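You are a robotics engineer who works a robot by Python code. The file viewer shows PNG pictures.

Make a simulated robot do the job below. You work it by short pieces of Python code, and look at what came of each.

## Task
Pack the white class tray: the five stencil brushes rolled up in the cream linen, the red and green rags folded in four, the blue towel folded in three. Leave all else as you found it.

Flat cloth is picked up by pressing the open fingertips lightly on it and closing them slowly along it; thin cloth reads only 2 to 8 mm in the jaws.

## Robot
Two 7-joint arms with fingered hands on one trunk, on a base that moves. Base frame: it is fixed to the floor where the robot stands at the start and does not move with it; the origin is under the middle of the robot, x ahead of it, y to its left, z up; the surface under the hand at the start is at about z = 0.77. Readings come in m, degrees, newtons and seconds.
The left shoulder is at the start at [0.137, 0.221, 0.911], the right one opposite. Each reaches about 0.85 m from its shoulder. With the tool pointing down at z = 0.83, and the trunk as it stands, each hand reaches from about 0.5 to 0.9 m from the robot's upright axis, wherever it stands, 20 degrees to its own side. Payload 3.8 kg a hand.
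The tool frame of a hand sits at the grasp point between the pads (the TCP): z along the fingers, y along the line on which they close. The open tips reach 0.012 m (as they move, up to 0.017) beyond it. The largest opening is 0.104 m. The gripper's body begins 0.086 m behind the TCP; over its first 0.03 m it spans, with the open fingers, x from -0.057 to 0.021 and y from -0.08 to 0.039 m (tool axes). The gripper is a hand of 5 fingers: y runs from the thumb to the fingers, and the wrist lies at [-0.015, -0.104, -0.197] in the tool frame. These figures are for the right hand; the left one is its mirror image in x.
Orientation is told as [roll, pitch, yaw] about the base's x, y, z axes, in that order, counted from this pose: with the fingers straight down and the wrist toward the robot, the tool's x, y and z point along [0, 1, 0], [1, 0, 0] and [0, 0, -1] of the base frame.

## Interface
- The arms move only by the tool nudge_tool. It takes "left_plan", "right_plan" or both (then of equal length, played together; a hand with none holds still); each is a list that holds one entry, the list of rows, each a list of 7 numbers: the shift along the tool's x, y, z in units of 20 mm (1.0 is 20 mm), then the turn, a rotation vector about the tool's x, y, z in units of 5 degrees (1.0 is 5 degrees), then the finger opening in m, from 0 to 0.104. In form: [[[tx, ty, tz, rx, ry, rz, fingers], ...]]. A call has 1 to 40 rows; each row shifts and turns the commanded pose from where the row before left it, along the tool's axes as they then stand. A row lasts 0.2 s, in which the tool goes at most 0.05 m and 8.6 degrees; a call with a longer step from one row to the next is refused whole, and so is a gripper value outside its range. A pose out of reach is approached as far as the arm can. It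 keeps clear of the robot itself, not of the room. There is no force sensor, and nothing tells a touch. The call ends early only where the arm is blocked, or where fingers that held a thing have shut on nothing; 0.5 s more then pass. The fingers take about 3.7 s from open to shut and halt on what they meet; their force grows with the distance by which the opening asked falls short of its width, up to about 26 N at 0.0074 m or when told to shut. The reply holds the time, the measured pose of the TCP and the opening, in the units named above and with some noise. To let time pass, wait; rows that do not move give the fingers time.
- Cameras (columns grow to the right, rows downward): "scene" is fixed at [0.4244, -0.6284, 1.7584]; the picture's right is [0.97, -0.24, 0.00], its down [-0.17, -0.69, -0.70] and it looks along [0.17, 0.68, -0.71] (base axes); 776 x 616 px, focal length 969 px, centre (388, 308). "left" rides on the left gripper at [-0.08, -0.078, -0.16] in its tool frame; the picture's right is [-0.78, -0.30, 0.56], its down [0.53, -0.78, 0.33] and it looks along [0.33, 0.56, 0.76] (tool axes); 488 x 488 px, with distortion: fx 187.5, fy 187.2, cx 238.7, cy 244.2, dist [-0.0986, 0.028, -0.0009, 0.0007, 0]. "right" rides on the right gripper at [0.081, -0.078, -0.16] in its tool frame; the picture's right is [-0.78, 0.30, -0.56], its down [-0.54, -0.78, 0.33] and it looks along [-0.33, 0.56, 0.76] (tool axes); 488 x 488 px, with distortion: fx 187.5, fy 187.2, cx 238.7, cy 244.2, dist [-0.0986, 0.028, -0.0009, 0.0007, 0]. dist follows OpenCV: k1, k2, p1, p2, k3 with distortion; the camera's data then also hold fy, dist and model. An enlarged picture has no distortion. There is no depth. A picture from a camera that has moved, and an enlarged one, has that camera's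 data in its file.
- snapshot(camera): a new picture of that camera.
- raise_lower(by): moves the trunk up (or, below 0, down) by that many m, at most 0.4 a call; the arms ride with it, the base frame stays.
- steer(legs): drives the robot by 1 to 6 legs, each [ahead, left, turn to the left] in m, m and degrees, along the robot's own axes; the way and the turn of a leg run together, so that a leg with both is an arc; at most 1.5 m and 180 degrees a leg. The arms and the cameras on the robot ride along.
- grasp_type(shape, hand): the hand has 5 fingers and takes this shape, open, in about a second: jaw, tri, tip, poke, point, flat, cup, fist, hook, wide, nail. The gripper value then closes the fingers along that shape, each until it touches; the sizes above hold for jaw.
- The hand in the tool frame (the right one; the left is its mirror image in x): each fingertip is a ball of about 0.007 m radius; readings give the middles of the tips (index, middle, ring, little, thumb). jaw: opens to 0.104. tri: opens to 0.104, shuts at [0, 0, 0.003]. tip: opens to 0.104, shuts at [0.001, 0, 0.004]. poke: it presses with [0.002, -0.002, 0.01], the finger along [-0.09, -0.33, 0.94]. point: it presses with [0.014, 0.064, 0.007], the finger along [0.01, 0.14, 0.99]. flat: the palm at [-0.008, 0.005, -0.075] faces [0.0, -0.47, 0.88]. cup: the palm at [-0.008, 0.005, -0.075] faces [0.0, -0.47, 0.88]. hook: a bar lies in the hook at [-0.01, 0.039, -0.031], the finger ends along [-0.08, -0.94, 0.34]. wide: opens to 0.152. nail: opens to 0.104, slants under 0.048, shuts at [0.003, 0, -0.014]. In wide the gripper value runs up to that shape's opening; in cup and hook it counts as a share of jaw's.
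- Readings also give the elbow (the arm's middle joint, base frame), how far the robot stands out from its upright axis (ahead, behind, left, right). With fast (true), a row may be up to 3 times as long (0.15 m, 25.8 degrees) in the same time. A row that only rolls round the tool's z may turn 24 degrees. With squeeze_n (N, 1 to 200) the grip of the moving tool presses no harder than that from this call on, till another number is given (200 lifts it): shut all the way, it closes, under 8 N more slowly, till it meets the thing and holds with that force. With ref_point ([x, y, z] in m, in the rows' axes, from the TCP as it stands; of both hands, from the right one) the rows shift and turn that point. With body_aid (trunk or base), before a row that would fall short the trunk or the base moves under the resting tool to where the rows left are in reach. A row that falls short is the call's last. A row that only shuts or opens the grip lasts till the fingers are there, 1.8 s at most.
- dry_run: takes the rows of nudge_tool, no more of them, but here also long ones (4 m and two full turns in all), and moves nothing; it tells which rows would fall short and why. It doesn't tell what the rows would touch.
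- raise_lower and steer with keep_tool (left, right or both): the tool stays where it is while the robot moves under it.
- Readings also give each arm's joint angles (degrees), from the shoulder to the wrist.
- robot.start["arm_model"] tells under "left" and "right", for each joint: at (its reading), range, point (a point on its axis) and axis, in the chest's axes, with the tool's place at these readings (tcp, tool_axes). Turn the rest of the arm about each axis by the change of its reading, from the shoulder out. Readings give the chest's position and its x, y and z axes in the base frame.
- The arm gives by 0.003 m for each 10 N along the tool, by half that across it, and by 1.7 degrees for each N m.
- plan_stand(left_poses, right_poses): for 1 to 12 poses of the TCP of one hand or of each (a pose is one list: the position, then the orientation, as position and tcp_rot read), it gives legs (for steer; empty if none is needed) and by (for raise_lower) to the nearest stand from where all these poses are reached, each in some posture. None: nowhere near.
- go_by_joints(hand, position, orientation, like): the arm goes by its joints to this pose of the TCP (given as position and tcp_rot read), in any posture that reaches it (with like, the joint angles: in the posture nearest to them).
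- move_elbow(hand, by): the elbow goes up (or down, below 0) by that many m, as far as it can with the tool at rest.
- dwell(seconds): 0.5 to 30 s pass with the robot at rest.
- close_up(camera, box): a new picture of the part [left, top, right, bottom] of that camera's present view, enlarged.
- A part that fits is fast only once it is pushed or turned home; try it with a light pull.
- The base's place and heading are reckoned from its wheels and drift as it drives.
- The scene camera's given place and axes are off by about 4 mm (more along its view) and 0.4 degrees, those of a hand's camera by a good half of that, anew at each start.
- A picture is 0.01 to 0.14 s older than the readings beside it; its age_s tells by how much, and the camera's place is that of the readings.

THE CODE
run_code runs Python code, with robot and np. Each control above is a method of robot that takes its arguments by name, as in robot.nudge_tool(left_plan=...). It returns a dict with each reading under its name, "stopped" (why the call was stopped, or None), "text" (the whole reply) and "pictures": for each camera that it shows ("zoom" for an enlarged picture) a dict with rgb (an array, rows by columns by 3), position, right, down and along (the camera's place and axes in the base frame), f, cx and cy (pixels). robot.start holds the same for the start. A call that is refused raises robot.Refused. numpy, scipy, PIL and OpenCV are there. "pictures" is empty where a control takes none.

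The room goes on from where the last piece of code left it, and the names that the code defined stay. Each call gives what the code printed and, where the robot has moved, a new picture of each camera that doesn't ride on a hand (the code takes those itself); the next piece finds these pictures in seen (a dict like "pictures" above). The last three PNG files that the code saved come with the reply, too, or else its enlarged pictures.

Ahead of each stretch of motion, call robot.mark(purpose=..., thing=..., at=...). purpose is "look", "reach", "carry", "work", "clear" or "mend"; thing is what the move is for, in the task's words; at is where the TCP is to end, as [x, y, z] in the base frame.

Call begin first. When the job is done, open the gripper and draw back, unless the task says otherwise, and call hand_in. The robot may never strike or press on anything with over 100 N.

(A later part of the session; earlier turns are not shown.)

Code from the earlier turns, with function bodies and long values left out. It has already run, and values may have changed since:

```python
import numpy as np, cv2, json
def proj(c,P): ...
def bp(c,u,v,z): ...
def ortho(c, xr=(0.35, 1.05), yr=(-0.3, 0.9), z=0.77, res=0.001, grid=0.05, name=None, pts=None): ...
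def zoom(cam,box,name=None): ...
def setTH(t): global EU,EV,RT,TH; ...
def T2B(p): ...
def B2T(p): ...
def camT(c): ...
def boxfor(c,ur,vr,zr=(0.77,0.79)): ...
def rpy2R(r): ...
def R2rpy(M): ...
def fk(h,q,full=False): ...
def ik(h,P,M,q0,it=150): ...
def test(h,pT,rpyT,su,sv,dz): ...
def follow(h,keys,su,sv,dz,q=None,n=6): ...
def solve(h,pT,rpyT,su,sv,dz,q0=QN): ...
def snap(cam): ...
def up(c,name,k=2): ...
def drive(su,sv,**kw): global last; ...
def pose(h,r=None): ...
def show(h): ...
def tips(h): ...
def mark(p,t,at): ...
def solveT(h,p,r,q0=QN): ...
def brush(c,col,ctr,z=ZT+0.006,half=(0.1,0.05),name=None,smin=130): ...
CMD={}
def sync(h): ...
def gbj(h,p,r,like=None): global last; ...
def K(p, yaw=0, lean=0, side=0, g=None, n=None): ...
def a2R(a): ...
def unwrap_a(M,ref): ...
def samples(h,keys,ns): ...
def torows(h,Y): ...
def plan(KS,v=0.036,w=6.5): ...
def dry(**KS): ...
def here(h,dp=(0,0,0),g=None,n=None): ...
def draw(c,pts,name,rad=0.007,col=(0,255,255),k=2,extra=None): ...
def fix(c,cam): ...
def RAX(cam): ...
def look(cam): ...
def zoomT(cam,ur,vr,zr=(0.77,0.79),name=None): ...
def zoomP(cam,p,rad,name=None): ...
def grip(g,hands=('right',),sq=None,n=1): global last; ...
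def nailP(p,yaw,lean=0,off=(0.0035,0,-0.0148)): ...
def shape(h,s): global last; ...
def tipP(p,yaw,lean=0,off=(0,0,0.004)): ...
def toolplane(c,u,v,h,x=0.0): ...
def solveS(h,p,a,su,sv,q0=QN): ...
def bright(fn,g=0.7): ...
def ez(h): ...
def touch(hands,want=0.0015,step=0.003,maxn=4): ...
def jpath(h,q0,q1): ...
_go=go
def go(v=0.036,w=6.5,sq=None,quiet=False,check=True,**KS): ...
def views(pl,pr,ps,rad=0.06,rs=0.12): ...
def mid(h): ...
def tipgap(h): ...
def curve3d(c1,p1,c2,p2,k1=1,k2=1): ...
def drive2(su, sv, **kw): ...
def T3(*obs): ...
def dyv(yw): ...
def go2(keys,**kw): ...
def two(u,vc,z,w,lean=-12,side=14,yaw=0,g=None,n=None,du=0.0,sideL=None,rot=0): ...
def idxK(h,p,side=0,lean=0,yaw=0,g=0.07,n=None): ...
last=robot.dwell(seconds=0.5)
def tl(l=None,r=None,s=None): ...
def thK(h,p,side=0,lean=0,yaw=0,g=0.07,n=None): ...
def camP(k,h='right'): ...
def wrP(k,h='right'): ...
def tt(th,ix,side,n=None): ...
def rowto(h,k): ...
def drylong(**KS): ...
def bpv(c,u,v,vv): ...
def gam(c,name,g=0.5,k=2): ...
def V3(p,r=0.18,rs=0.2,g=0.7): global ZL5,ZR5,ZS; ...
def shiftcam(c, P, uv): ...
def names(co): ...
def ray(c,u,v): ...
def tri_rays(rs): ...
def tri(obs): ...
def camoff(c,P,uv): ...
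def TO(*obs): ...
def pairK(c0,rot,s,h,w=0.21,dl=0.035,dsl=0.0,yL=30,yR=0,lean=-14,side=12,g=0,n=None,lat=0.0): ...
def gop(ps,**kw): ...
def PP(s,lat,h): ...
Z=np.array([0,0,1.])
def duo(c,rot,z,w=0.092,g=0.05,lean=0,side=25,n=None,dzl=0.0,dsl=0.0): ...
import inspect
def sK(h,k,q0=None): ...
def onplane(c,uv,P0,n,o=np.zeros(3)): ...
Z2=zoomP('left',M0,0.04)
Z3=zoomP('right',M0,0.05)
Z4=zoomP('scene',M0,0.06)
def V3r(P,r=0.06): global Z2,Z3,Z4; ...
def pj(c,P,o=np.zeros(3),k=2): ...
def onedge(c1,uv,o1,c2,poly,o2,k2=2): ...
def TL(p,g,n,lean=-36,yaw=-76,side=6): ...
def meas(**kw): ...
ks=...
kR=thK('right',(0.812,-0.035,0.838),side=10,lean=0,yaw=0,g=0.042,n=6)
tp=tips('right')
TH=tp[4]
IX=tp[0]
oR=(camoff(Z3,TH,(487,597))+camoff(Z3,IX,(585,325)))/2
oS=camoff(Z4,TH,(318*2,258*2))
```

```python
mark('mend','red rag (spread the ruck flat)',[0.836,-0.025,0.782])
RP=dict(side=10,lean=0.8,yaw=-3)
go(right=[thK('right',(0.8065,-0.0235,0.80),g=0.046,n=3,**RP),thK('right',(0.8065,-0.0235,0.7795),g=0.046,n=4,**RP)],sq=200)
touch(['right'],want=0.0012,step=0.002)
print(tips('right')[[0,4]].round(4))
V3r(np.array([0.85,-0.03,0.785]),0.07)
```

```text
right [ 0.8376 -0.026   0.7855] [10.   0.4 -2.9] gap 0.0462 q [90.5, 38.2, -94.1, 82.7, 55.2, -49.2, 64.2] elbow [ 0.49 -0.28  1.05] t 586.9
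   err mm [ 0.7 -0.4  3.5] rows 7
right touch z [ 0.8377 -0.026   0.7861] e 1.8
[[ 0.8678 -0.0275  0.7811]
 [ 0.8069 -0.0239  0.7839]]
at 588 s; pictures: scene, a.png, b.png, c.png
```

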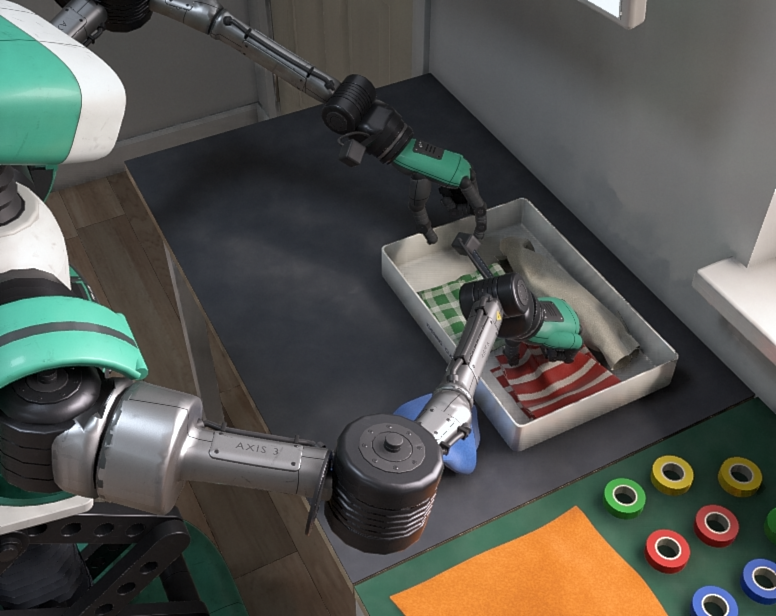

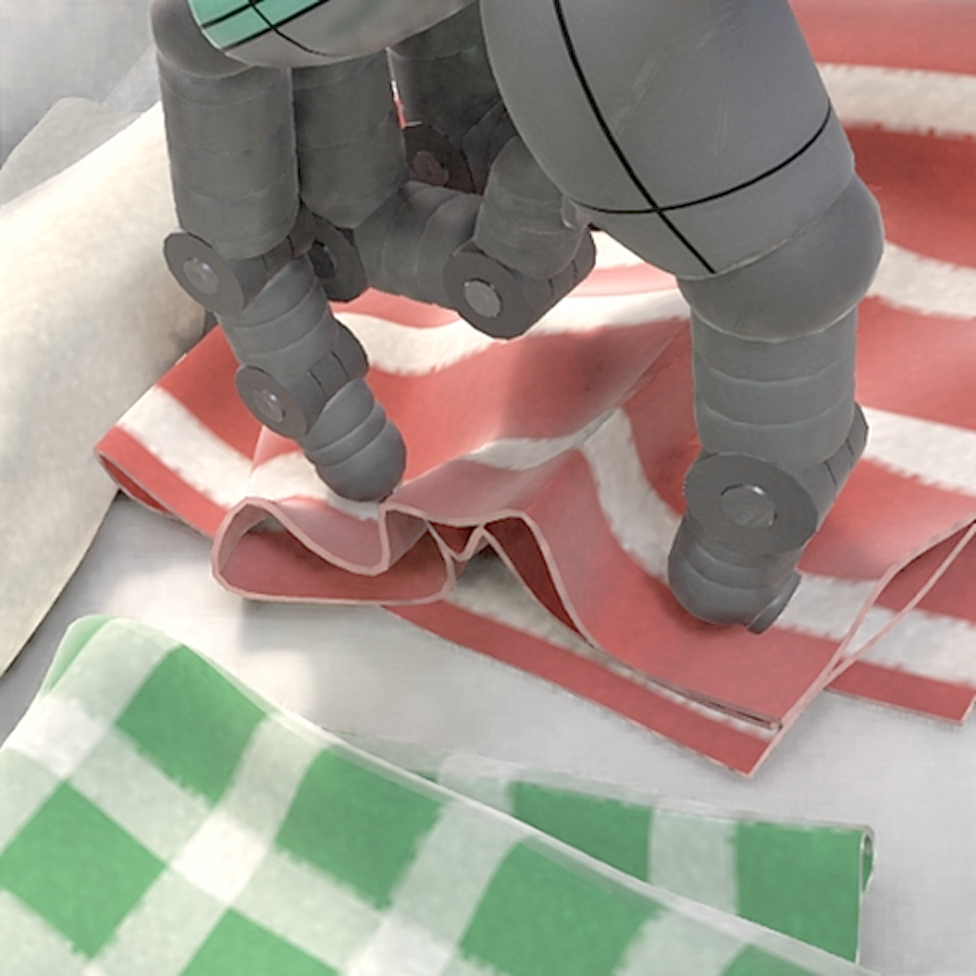

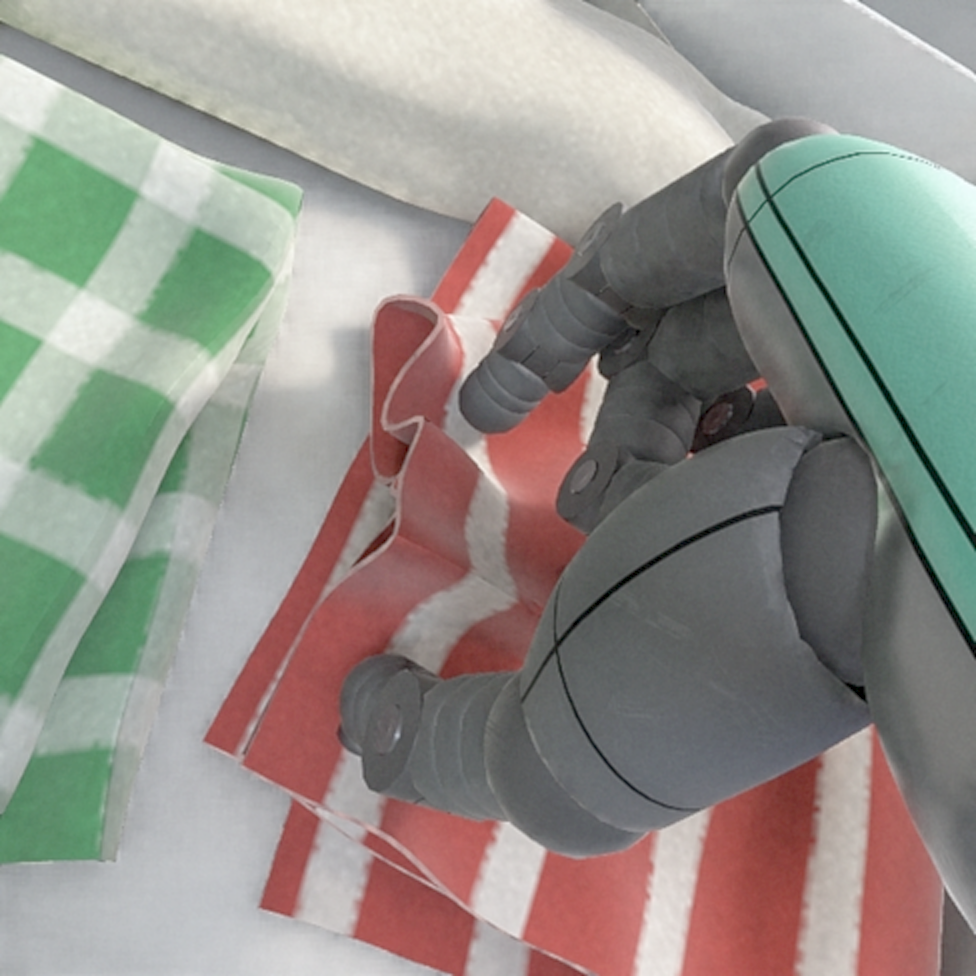

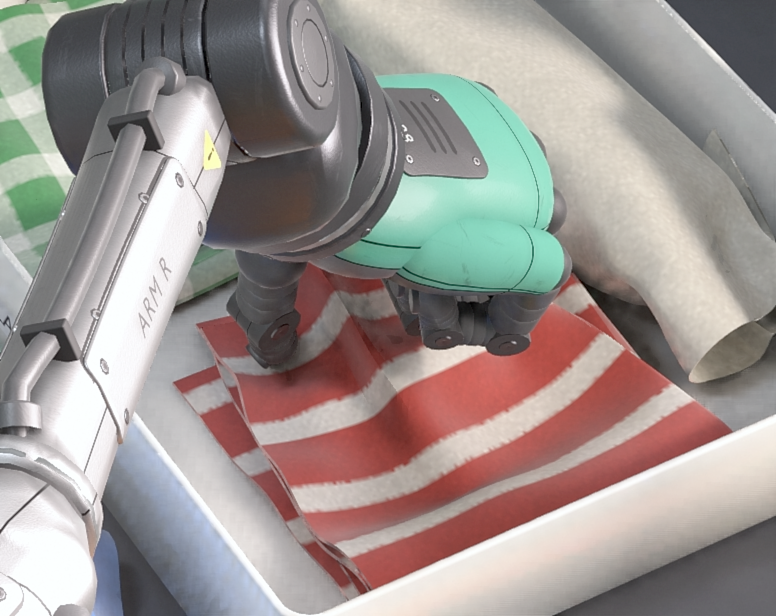

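```python
th0=np.array([0.8065,-0.0235,CMD['right'][0][2]-0.003+0.0003])
RP=dict(side=10,lean=-0.6,yaw=-2)
go(right=[thK('right',th0,g=0.050,n=2,**RP),thK('right',th0,g=0.076,n=6,**RP)])
print(tips('right')[[0,4]].round(4))
V3r(np.array([0.85,-0.03,0.785]),0.08)
```

```text
right [ 0.8522 -0.0256  0.7857] [10.1 -0.4 -1.9] gap 0.0785 q [90.2, 36.4, -93.6, 78.9, 56.4, -47.4, 61.0] elbow [ 0.49 -0.27  1.05] t 590.1
   err mm [0.3 0.  0.7] rows 8
[[ 0.9009 -0.0266  0.7828]
 [ 0.8025 -0.0234  0.7836]]
at 591 s; pictures: scene, a.png, b.png, c.png
```

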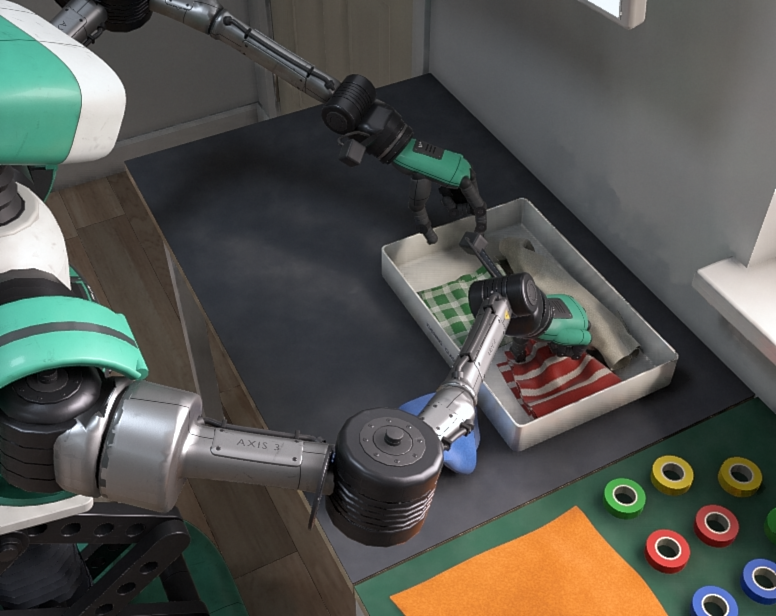

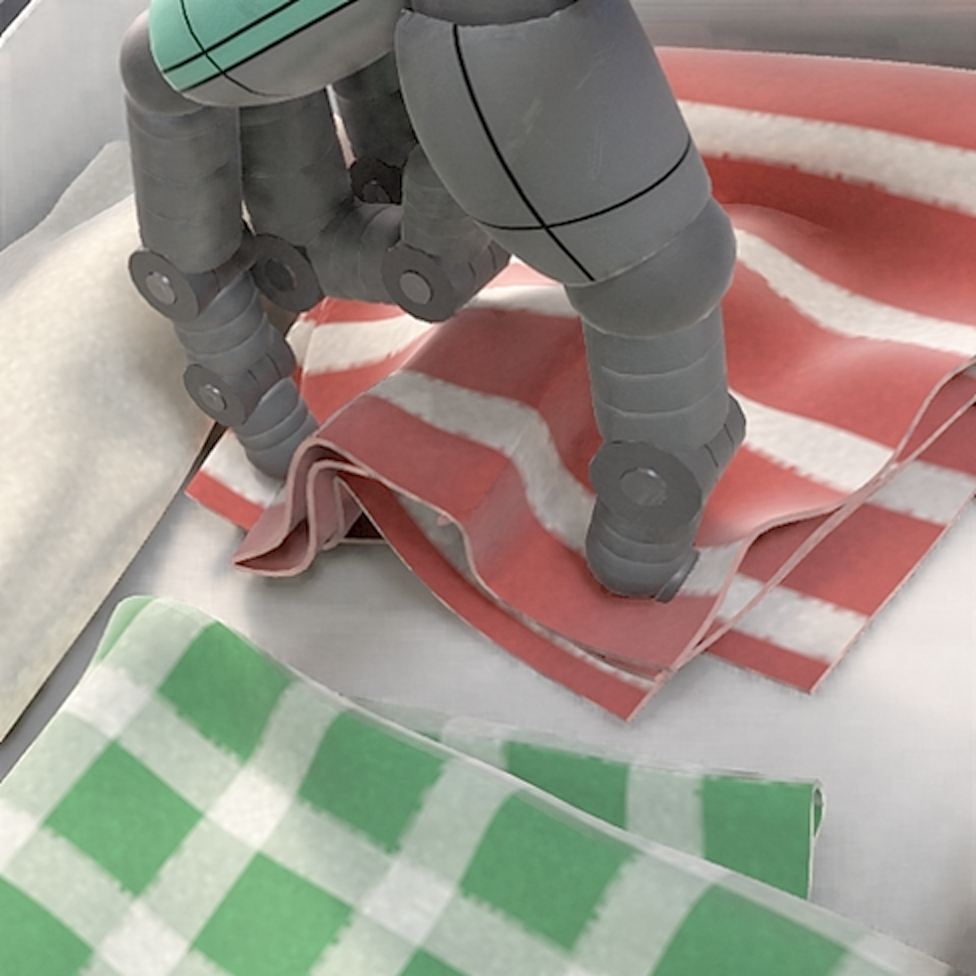

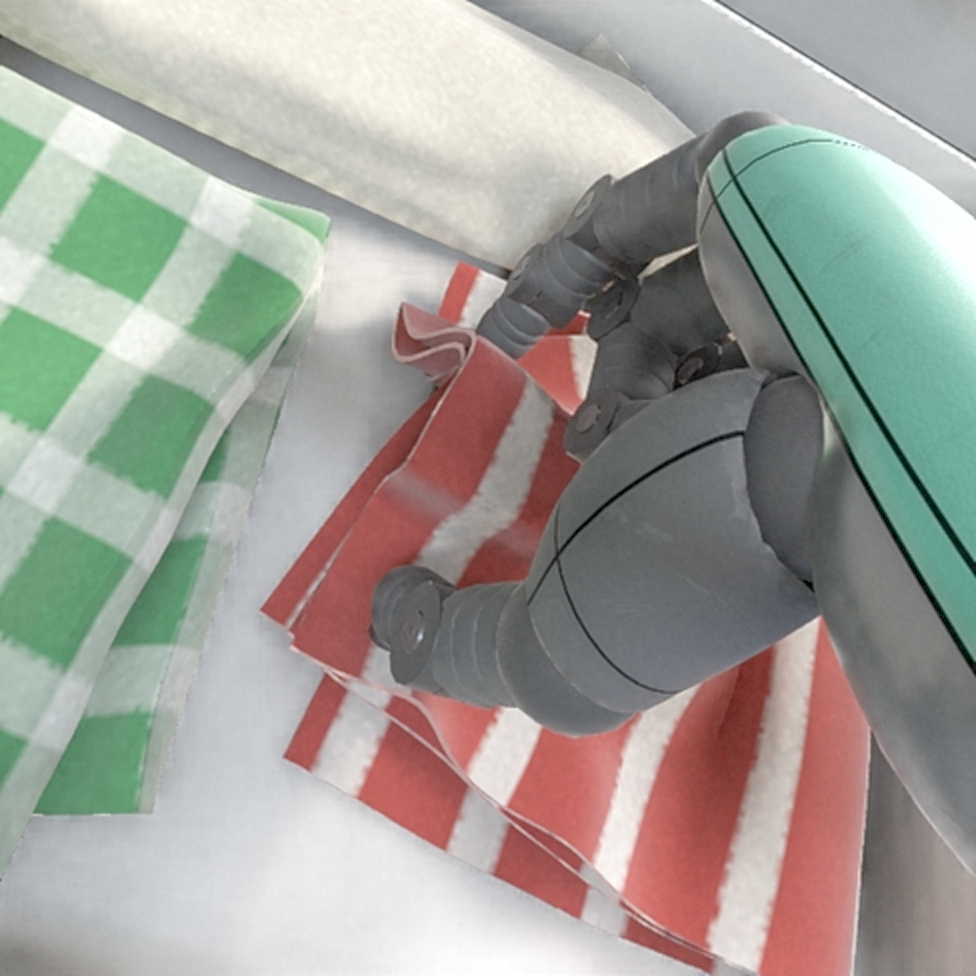

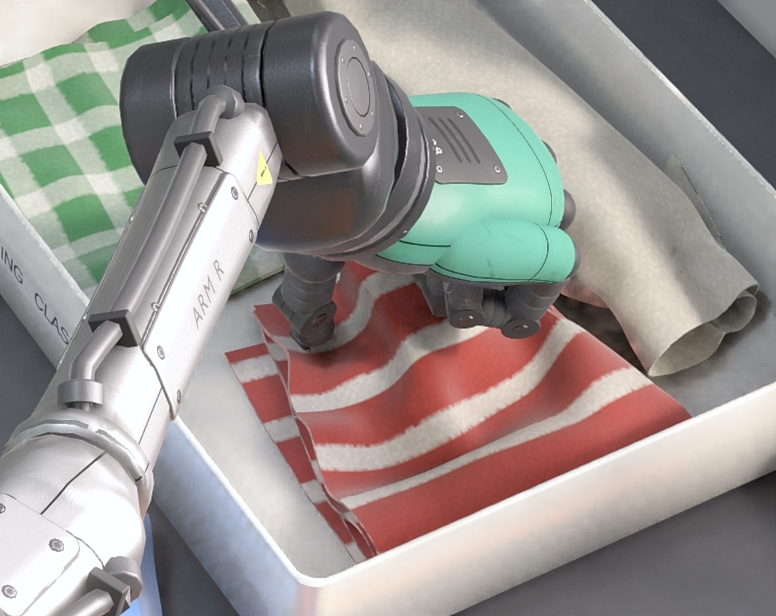

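```python
mark('clear','red rag',[0.845,-0.025,0.86])
go(right=[here('right',(0.001,0,0.02),g=0.078,n=3),here('right',(-0.005,0,0.075),g=0.06,n=3)])
V3r(np.array([0.85,-0.05,0.785]),0.095)
```

```text
right [ 0.8471 -0.0256  0.8597] [10.1 -0.6 -2. ] gap 0.0622 q [96.8, 39.3, -91.1, 84.5, 61.5, -54.7, 59.1] elbow [ 0.49 -0.28  1.08] t 593.0
   err mm [ 0.2  0.  -0.3] rows 6
at 593 s; pictures: scene, a.png, b.png, c.png
```

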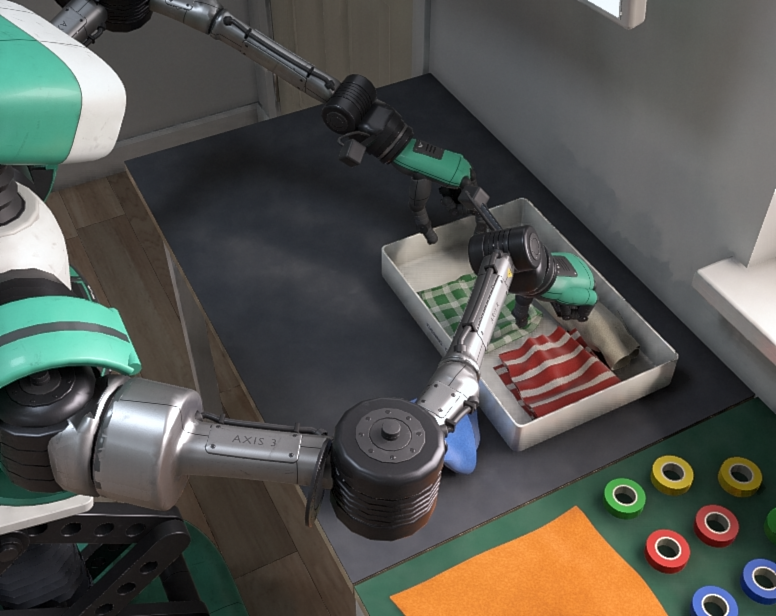

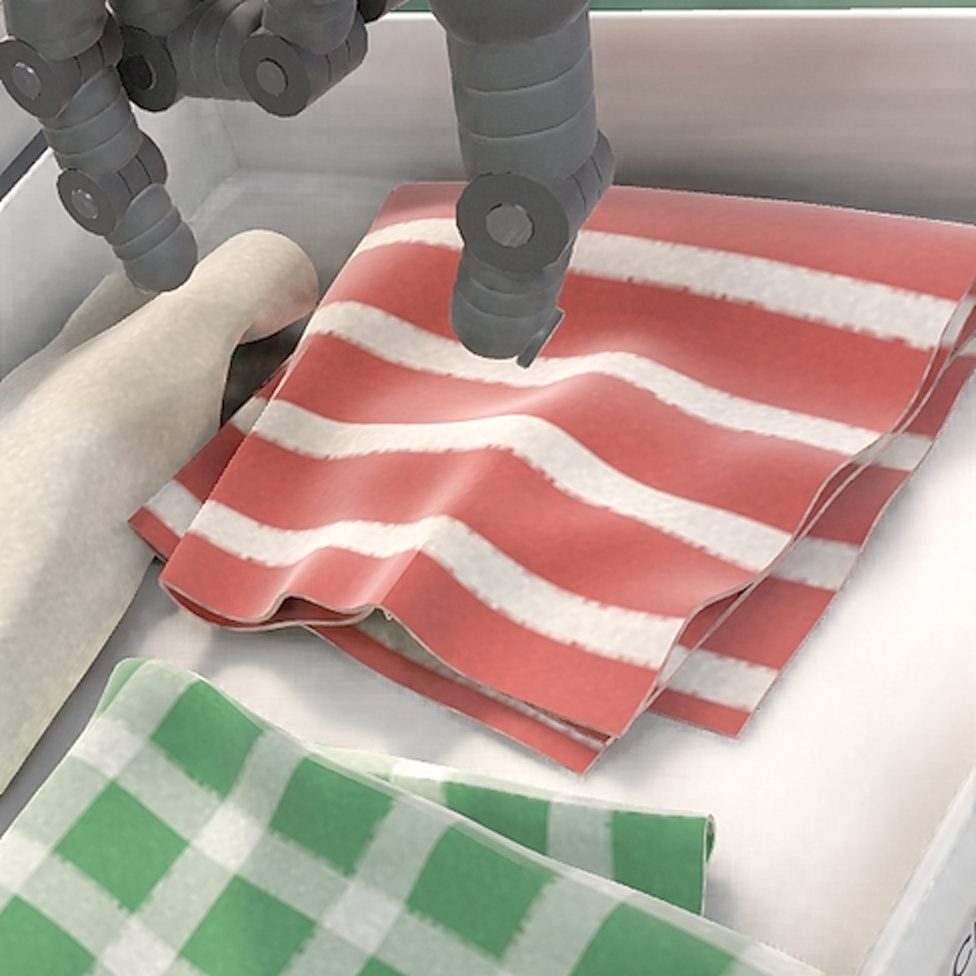

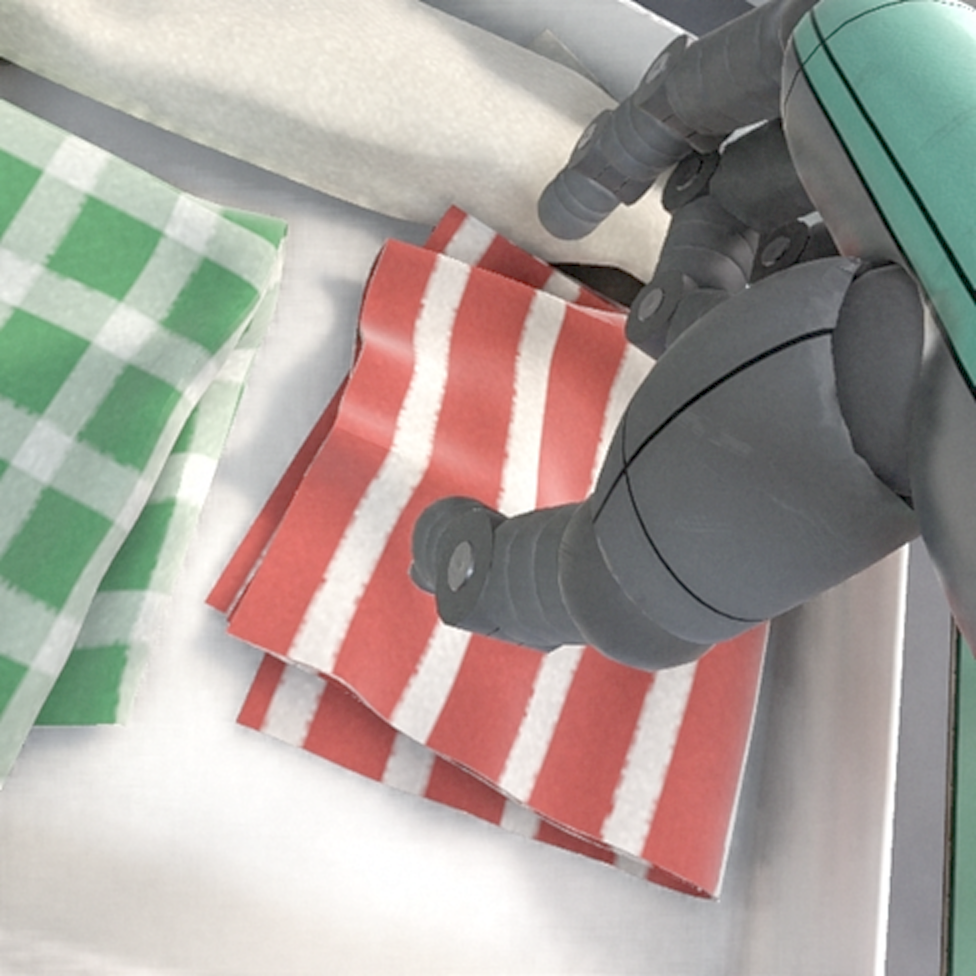

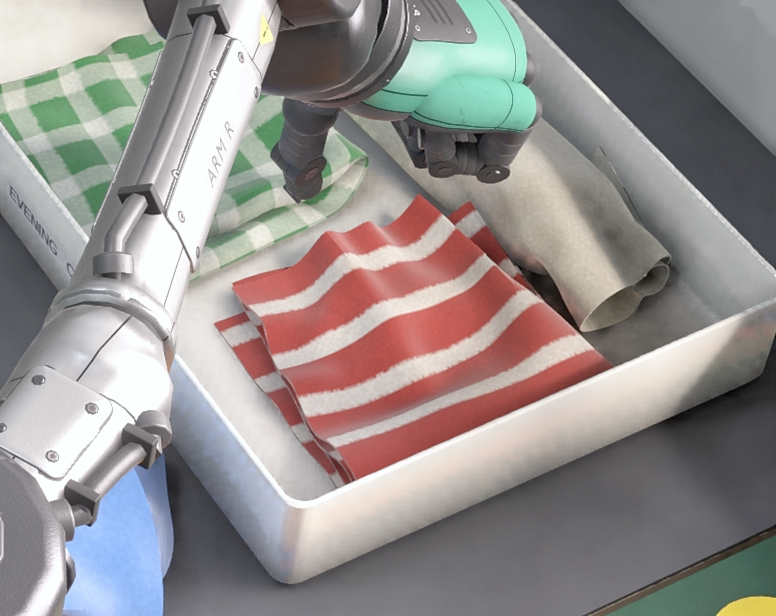

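```python
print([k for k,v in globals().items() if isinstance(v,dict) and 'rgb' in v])
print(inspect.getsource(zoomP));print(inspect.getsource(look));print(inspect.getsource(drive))
try:
    ZL5=zoomP('left',np.array([0.66,-0.07,0.79]),0.14);gam(ZL5,'a.png',0.7,2)
except Exception as e: print(e)
L1=look('left');up(L1,'b.png')
from PIL import Image
im=robot.start['pictures']['scene']['rgb'];Image.fromarray(im[350:540,260:520]).resize((1300,950),Image.LANCZOS).save('c.png')
```

```text
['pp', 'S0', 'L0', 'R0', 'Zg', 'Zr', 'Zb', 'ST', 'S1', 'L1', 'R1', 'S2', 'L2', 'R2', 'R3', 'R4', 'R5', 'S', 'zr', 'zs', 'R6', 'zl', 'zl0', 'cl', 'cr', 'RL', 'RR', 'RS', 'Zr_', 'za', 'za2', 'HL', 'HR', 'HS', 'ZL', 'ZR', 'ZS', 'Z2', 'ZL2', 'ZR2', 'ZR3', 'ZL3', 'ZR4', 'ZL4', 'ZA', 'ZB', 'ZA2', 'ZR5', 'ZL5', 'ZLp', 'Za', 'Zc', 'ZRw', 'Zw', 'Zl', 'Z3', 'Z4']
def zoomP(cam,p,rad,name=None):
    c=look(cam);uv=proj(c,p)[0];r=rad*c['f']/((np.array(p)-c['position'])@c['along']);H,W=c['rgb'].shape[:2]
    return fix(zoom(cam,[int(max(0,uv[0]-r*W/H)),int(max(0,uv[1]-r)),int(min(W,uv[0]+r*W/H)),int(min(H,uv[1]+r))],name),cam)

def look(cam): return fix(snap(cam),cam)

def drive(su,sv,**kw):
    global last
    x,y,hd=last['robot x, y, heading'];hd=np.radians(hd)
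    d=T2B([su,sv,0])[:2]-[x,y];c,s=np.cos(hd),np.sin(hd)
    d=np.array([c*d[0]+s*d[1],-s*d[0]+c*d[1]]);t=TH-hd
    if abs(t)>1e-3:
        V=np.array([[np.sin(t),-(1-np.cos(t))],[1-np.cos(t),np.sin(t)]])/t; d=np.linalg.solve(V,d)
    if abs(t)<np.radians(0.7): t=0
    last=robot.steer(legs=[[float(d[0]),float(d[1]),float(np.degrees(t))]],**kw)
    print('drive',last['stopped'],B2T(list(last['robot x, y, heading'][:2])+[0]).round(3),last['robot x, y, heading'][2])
at 593 s; pictures: a.png, b.png, c.png
```

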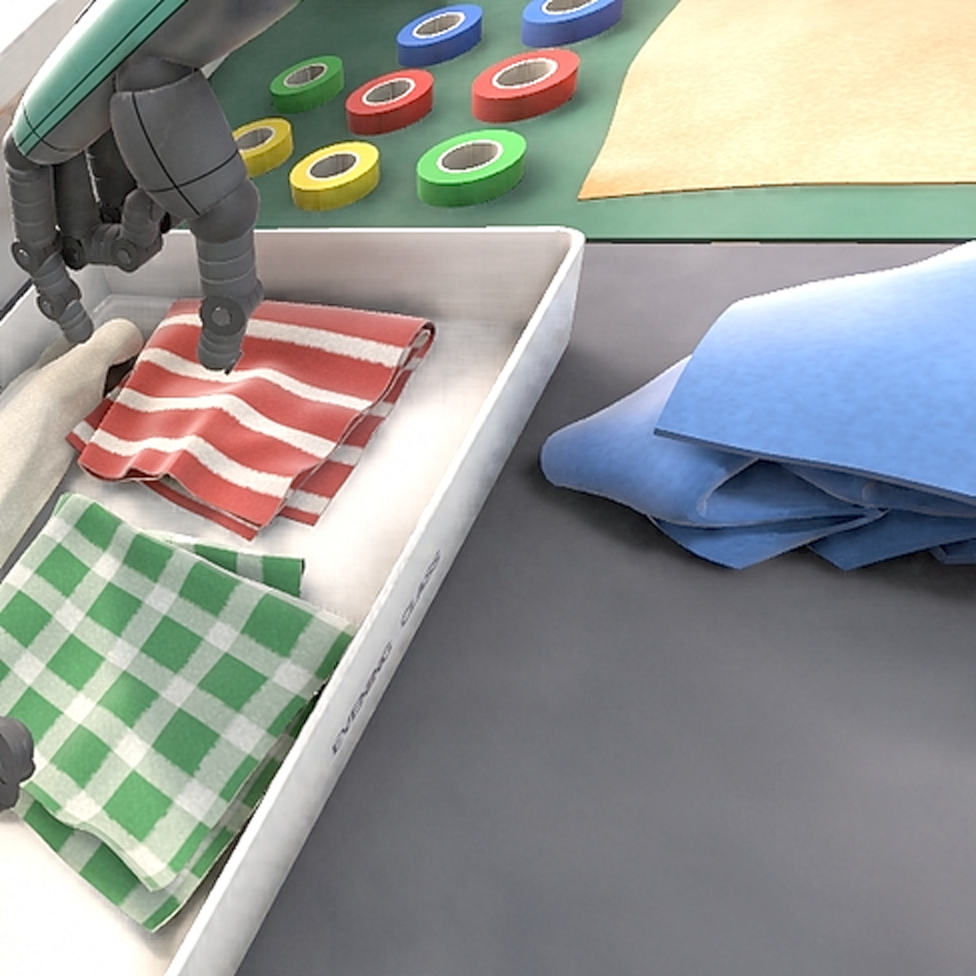

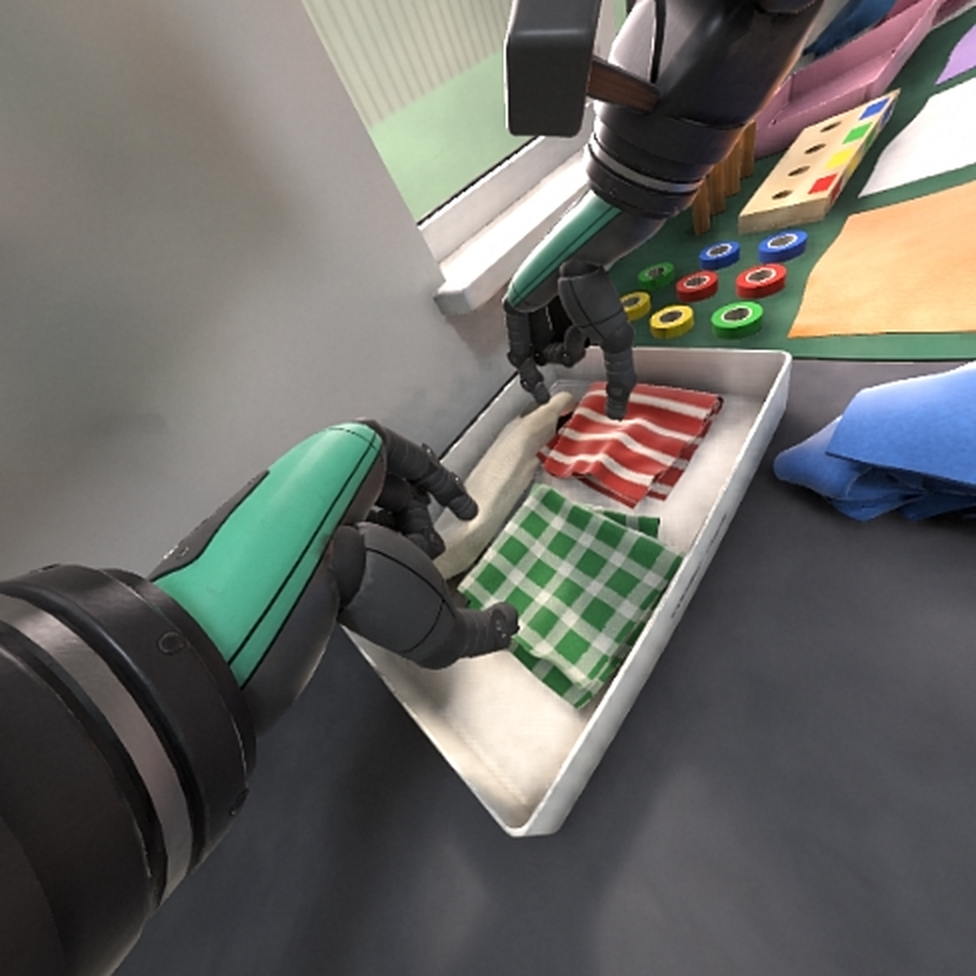

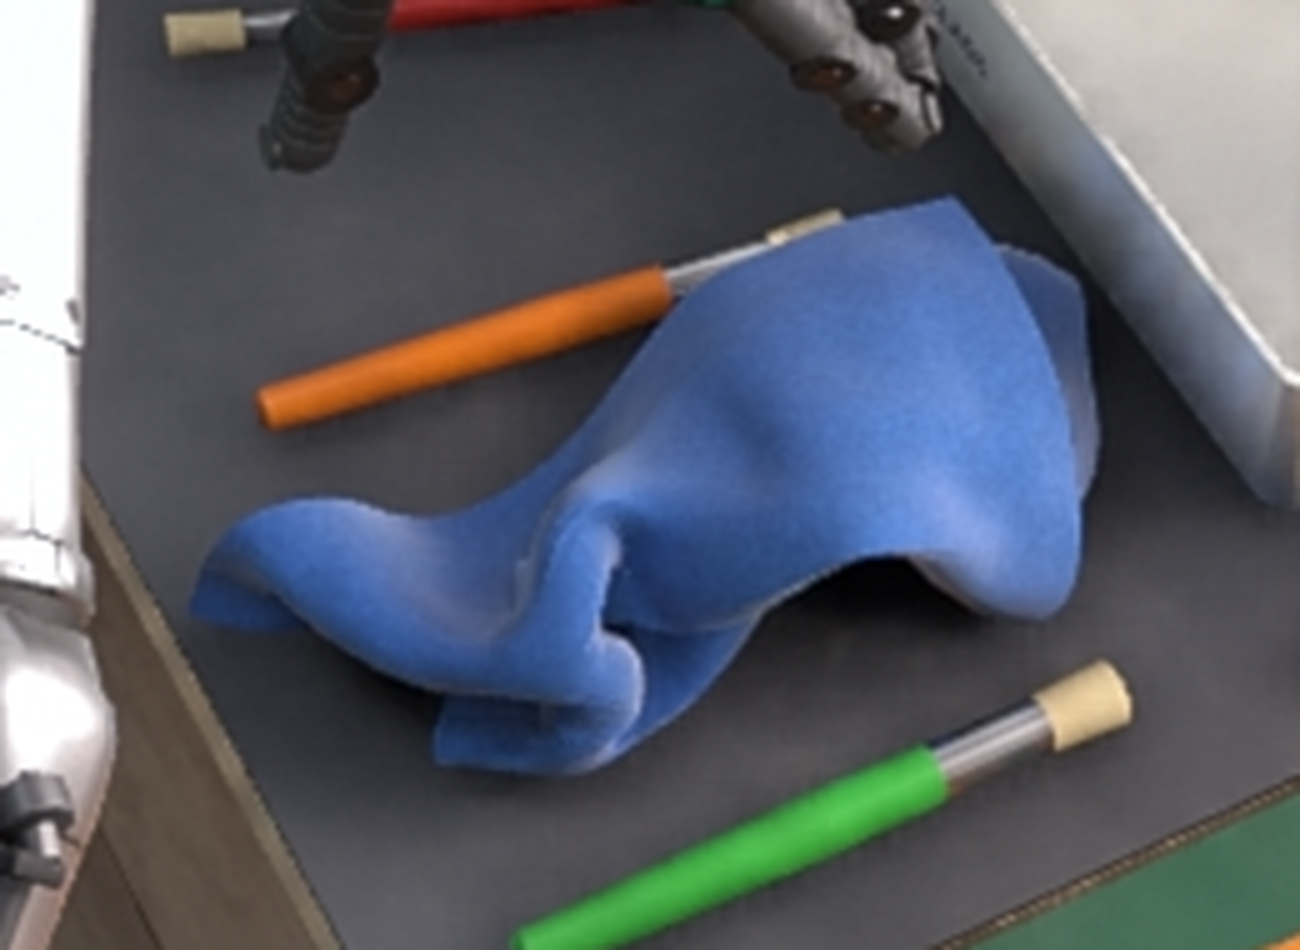

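```python
import cv2
P0=np.array([0.6,-0.08,0.79]);out=[]
for nm in ['L0','R0','Zb','R1','L1','R2','L2','R3','R4','R5','R6','zr','RR','HR','Zw','ZRw','Za','Zc']:
    c=globals()[nm]
    try:
        uv=proj(c,P0)[0];d=(P0-np.array(c['position']))@np.array(c['along'])
        H,W=c['rgb'].shape[:2]
        if d>0 and 0<uv[0]<W and 0<uv[1]<H:
            r=int(0.15*c['f']/d);x0,y0=int(max(0,uv[0]-r)),int(max(0,uv[1]-r))
            crop=c['rgb'][y0:int(uv[1]+r),x0:int(uv[0]+r)];print(nm,np.round(c['position'],2),r)
            t=cv2.resize(crop,(480,480),interpolation=cv2.INTER_CUBIC).copy();cv2.putText(t,nm,(5,25),0,0.9,(255,255,0),2);out.append(t)
    except Exception as e: print(nm,e)
while len(out)%3: out.append(np.zeros((480,480,3),np.uint8))
Image.fromarray(np.vstack([np.hstack(out[i:i+3]) for i in range(0,min(len(out),9),3)])).save('a.png')
```

```text
R0 [0.49 0.1  1.16] 70
R1 [0.5 0.1 1.3] 54
R2 [0.56 0.53 1.31] 52
R3 [ 0.51 -0.08  1.06] 116
R4 [ 0.52 -0.09  0.98] 159
R6 [0.7  0.47 1.02] 85
at 593 s; pictures: a.png
```

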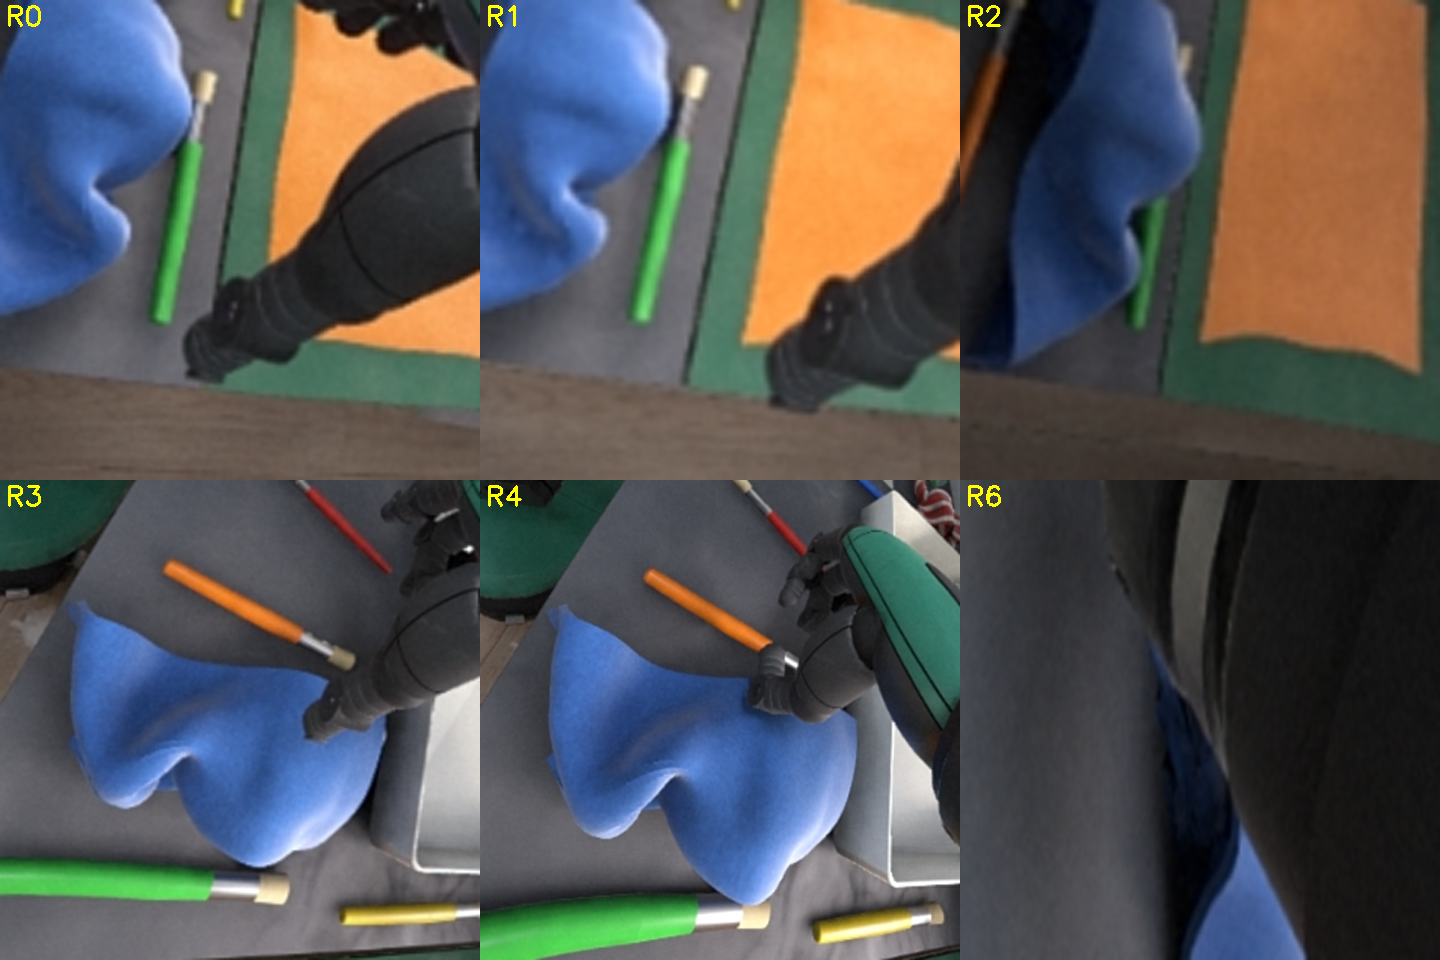

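```python
def sB(h,k,su,sv,q0=None):
    cur=B2T(list(last['robot x, y, heading'][:2])+[0]);d=np.array([cur[0]-su,cur[1]-sv,0])
    q0=np.array(last[h+'_joint angles']) if q0 is None else q0
    r=solveT(h,k['p']+d,k['a'],q0);print(h,(su,sv),k['p'].round(3),k['a'],r[0],'err',r[1],'margin',r[2],'elbow',(r[3]-d).round(2));return r[0]
print(B2T(list(last['robot x, y, heading'][:2])+[0]),last['stands out'])
for su,sv in [(0.05,0.10),(0.05,0.15),(0.0,0.10),(0.02,0.0)]:
    sB('left',K((0.665,-0.055,0.82),yaw=-85,lean=-30,side=5),su,sv)
    sB('left',K((0.665,-0.055,0.82),yaw=-60,lean=-30,side=0),su,sv)
    sB('right',K((0.50,-0.055,0.79),yaw=-45,lean=-30,side=10),su,sv)
    sB('right',K((0.50,-0.055,0.79),yaw=-20,lean=-30,side=10),su,sv)
```

```text
[0.18077596 0.10520182 0.        ] [0.73, 0.38, 0.45, 0.45]
left (0.05, 0.1) [ 0.665 -0.055  0.82 ] [  5. -30. -85.] [ 66.   2. -49.  52.  96. -51. -70.] err 0 margin 25 elbow [0.37 0.3  0.94]
left (0.05, 0.1) [ 0.665 -0.055  0.82 ] [  0. -30. -60.] [  98.   14. -113.   73.   65.    0.   28.] err 0 margin 34 elbow [0.41 0.36 1.07]
right (0.05, 0.1) [ 0.5   -0.055  0.79 ] [ 10. -30. -45.] [ -1.   6. -35. 126. -64. -81.  71.] err 0 margin 18 elbow [ 0.07 -0.14  0.81]
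right (0.05, 0.1) [ 0.5   -0.055  0.79 ] [ 10. -30. -20.] [ 21.  51. -55. 136. -31. -81.  90.] err 0 margin 8 elbow [ 0.16 -0.34  0.9 ]
left (0.05, 0.15) [ 0.665 -0.055  0.82 ] [  5. -30. -85.] [ 70.  -6. -52.  41.  99. -48. -73.] err 0 margin 17 elbow [0.37 0.31 0.96]
left (0.05, 0.15) [ 0.665 -0.055  0.82 ] [  0. -30. -60.] [ 82.   8. -89.  65.  77. -13.  -3.] err 0 margin 31 elbow [0.4  0.37 1.  ]
right (0.05, 0.15) [ 0.5   -0.055  0.79 ] [ 10. -30. -45.] [ -1.  18. -31. 131. -54. -83.  74.] err 0 margin 13 elbow [ 0.08 -0.15  0.82]
right (0.05, 0.15) [ 0.5   -0.055  0.79 ] [ 10. -30. -20.] [ 28.  66. -61. 138. -26. -77. 102.] err 0 margin 6 elbow [ 0.17 -0.33  0.96]
left (0.0, 0.1) [ 0.665 -0.055  0.82 ] [  5. -30. -85.] [ 83. -16. -32.   5.  97. -58. -96.] err 6 margin 3 elbow [0.34 0.22 1.04]
left (0.0, 0.1) [ 0.665 -0.055  0.82 ] [  0. -30. -60.] [ 70.   5. -61.  55.  86. -29. -40.] err 0 margin 28 elbow [0.33 0.31 0.96]
right (0.0, 0.1) [ 0.5   -0.055  0.79 ] [ 10. -30. -45.] [ 11.   9. -36. 118. -56. -86.  73.] err 0 margin 26 elbow [ 0.09 -0.16  0.81]
right (0.0, 0.1) [ 0.5   -0.055  0.79 ] [ 10. -30. -20.] [ 32.  49. -58. 129. -24. -79.  91.] err 0 margin 15 elbow [ 0.15 -0.33  0.91]
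left (0.02, 0.0) [ 0.665 -0.055  0.82 ] [  5. -30. -85.] [ 65.   8. -38.  50.  97. -63. -78.] err 0 margin 31 elbow [0.34 0.24 0.94]
left (0.02, 0.0) [ 0.665 -0.055  0.82 ] [  0. -30. -60.] [ 62.  22. -55.  74.  87. -34. -39.] err 0 margin 45 elbow [0.32 0.3  0.93]
right (0.02, 0.0) [ 0.5   -0.055  0.79 ] [ 10. -30. -45.] [ 12.  -5. -45. 108. -69. -89.  75.] err 0 margin 18 elbow [ 0.11 -0.18  0.81]
right (0.02, 0.0) [ 0.5   -0.055  0.79 ] [ 10. -30. -20.] [ 19.  21. -52. 123. -42. -81.  74.] err 0 margin 21 elbow [ 0.14 -0.31  0.82]
at 593 s; pictures: none, as the robot has not moved
```

```python
kl=K((0.83,0.065,0.88),yaw=-65,lean=-25,side=0,g=0.05,n=10);kr=K((0.635,0.015,0.885),yaw=-35,lean=-18,side=12,g=0.05)
print(camP(kl,'left'),camP(kr),wrP(kl,'left'),wrP(kr))
mark('reach','blue towel (two corners)',[0.465,-0.02,0.885])
go(left=[K((0.81,0.11,0.90),yaw=-48,lean=-19,side=-7,g=0.05,n=5),dict(kl,n=6)],right=[K((0.75,-0.02,0.90),yaw=-12,lean=-8,side=11,g=0.055),kr],sq=200)
drive2(0.01,0.07)
show('left');show('right')
V3(np.array([0.59,-0.06,0.795]),r=0.14,rs=0.15)
```

```text
[0.69813634 0.15612019 0.99204502] [0.55671823 0.12592527 1.02575706] [0.76857489 0.23221961 1.01459033] [0.47408141 0.05976372 1.03316011]
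left [0.8299 0.0649 0.8804] [ -0.4 -25.1 -65. ] gap 0.0493 q [91.5, 29.0, -88.5, 72.5, 122.3, -29.8, -45.5] elbow [0.51 0.44 1.05] t 595.7
   err mm [-0.1 -0.1  0.4] rows 11
right [0.6347 0.015  0.8851] [ 12.1 -17.9 -35.1] gap 0.0496 q [94.6, 36.3, -97.4, 134.5, 27.9, -113.4, 126.7] elbow [ 0.49 -0.27  1.06] t 595.7
   err mm [-0.3 -0.   0.1] rows 11
Traceback (most recent call last):
  File "code264", line 5, in <module>
    drive2(0.01,0.07)
    ~~~~~~^^^^^^^^^^^
  File "code81", line 4, in drive2
    x0,y0,h0=last['robot x, y, heading'];drive(su,sv,**kw)
                                         ~~~~~^^^^^^^^^^^^
  File "code11", line 7, in drive
    if abs(t)>1e-3:
       ^^^^^^^^^^^
ValueError: The truth value of an array with more than one element is ambiguous. Use a.any() or a.all()
at 596 s; pictures: scene
```

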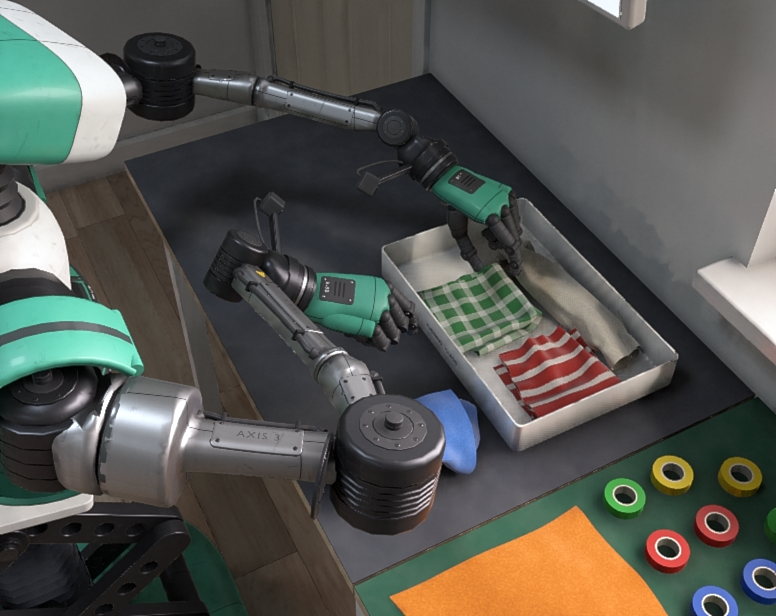

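```python
TH=float(np.arctan2(RT[1,0],RT[0,0]));print(np.degrees(TH),last['robot x, y, heading'])
names=set()
for f in [go,_go,plan,samples,torows,drive,drive2,sync,pose,T2B,B2T,fix,a2R,rowto,mark,show,touch,ortho,proj,ray,solveT,ik,fk,R2rpy,rpy2R]:
    names|=set(f.__code__.co_names)
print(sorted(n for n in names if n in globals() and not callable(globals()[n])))
assert abs(np.degrees(TH)-last['robot x, y, heading'][2])<3
```

```text
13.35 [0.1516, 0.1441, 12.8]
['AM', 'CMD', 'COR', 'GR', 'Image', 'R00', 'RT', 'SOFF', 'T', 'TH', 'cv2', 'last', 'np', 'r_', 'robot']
at 596 s; pictures: none, as the robot has not moved
```

```python
mark('reach','blue towel (two corners)',[0.465,-0.02,0.885])
drive2(0.01,0.07)
show('left');show('right')
V3(np.array([0.59,-0.06,0.795]),r=0.14,rs=0.15)
```

```text
drive None [0.012 0.072 0.   ] 12.9
left [0.6626 0.0303 0.8798] [ -0.  -25.1 -65.1] gap 0.0493 q [91.6, 29.1, -88.6, 72.6, 122.0, -29.5, -45.5] elbow [0.35 0.41 1.05] t 597.8
right [ 0.4671 -0.0197  0.8845] [ 12.  -17.9 -35.1] gap 0.0496 q [94.6, 36.3, -97.4, 134.5, 28.0, -113.3, 126.6] elbow [ 0.32 -0.3   1.06] t 597.8
at 598 s; pictures: scene, a.png, b.png, c.png
```

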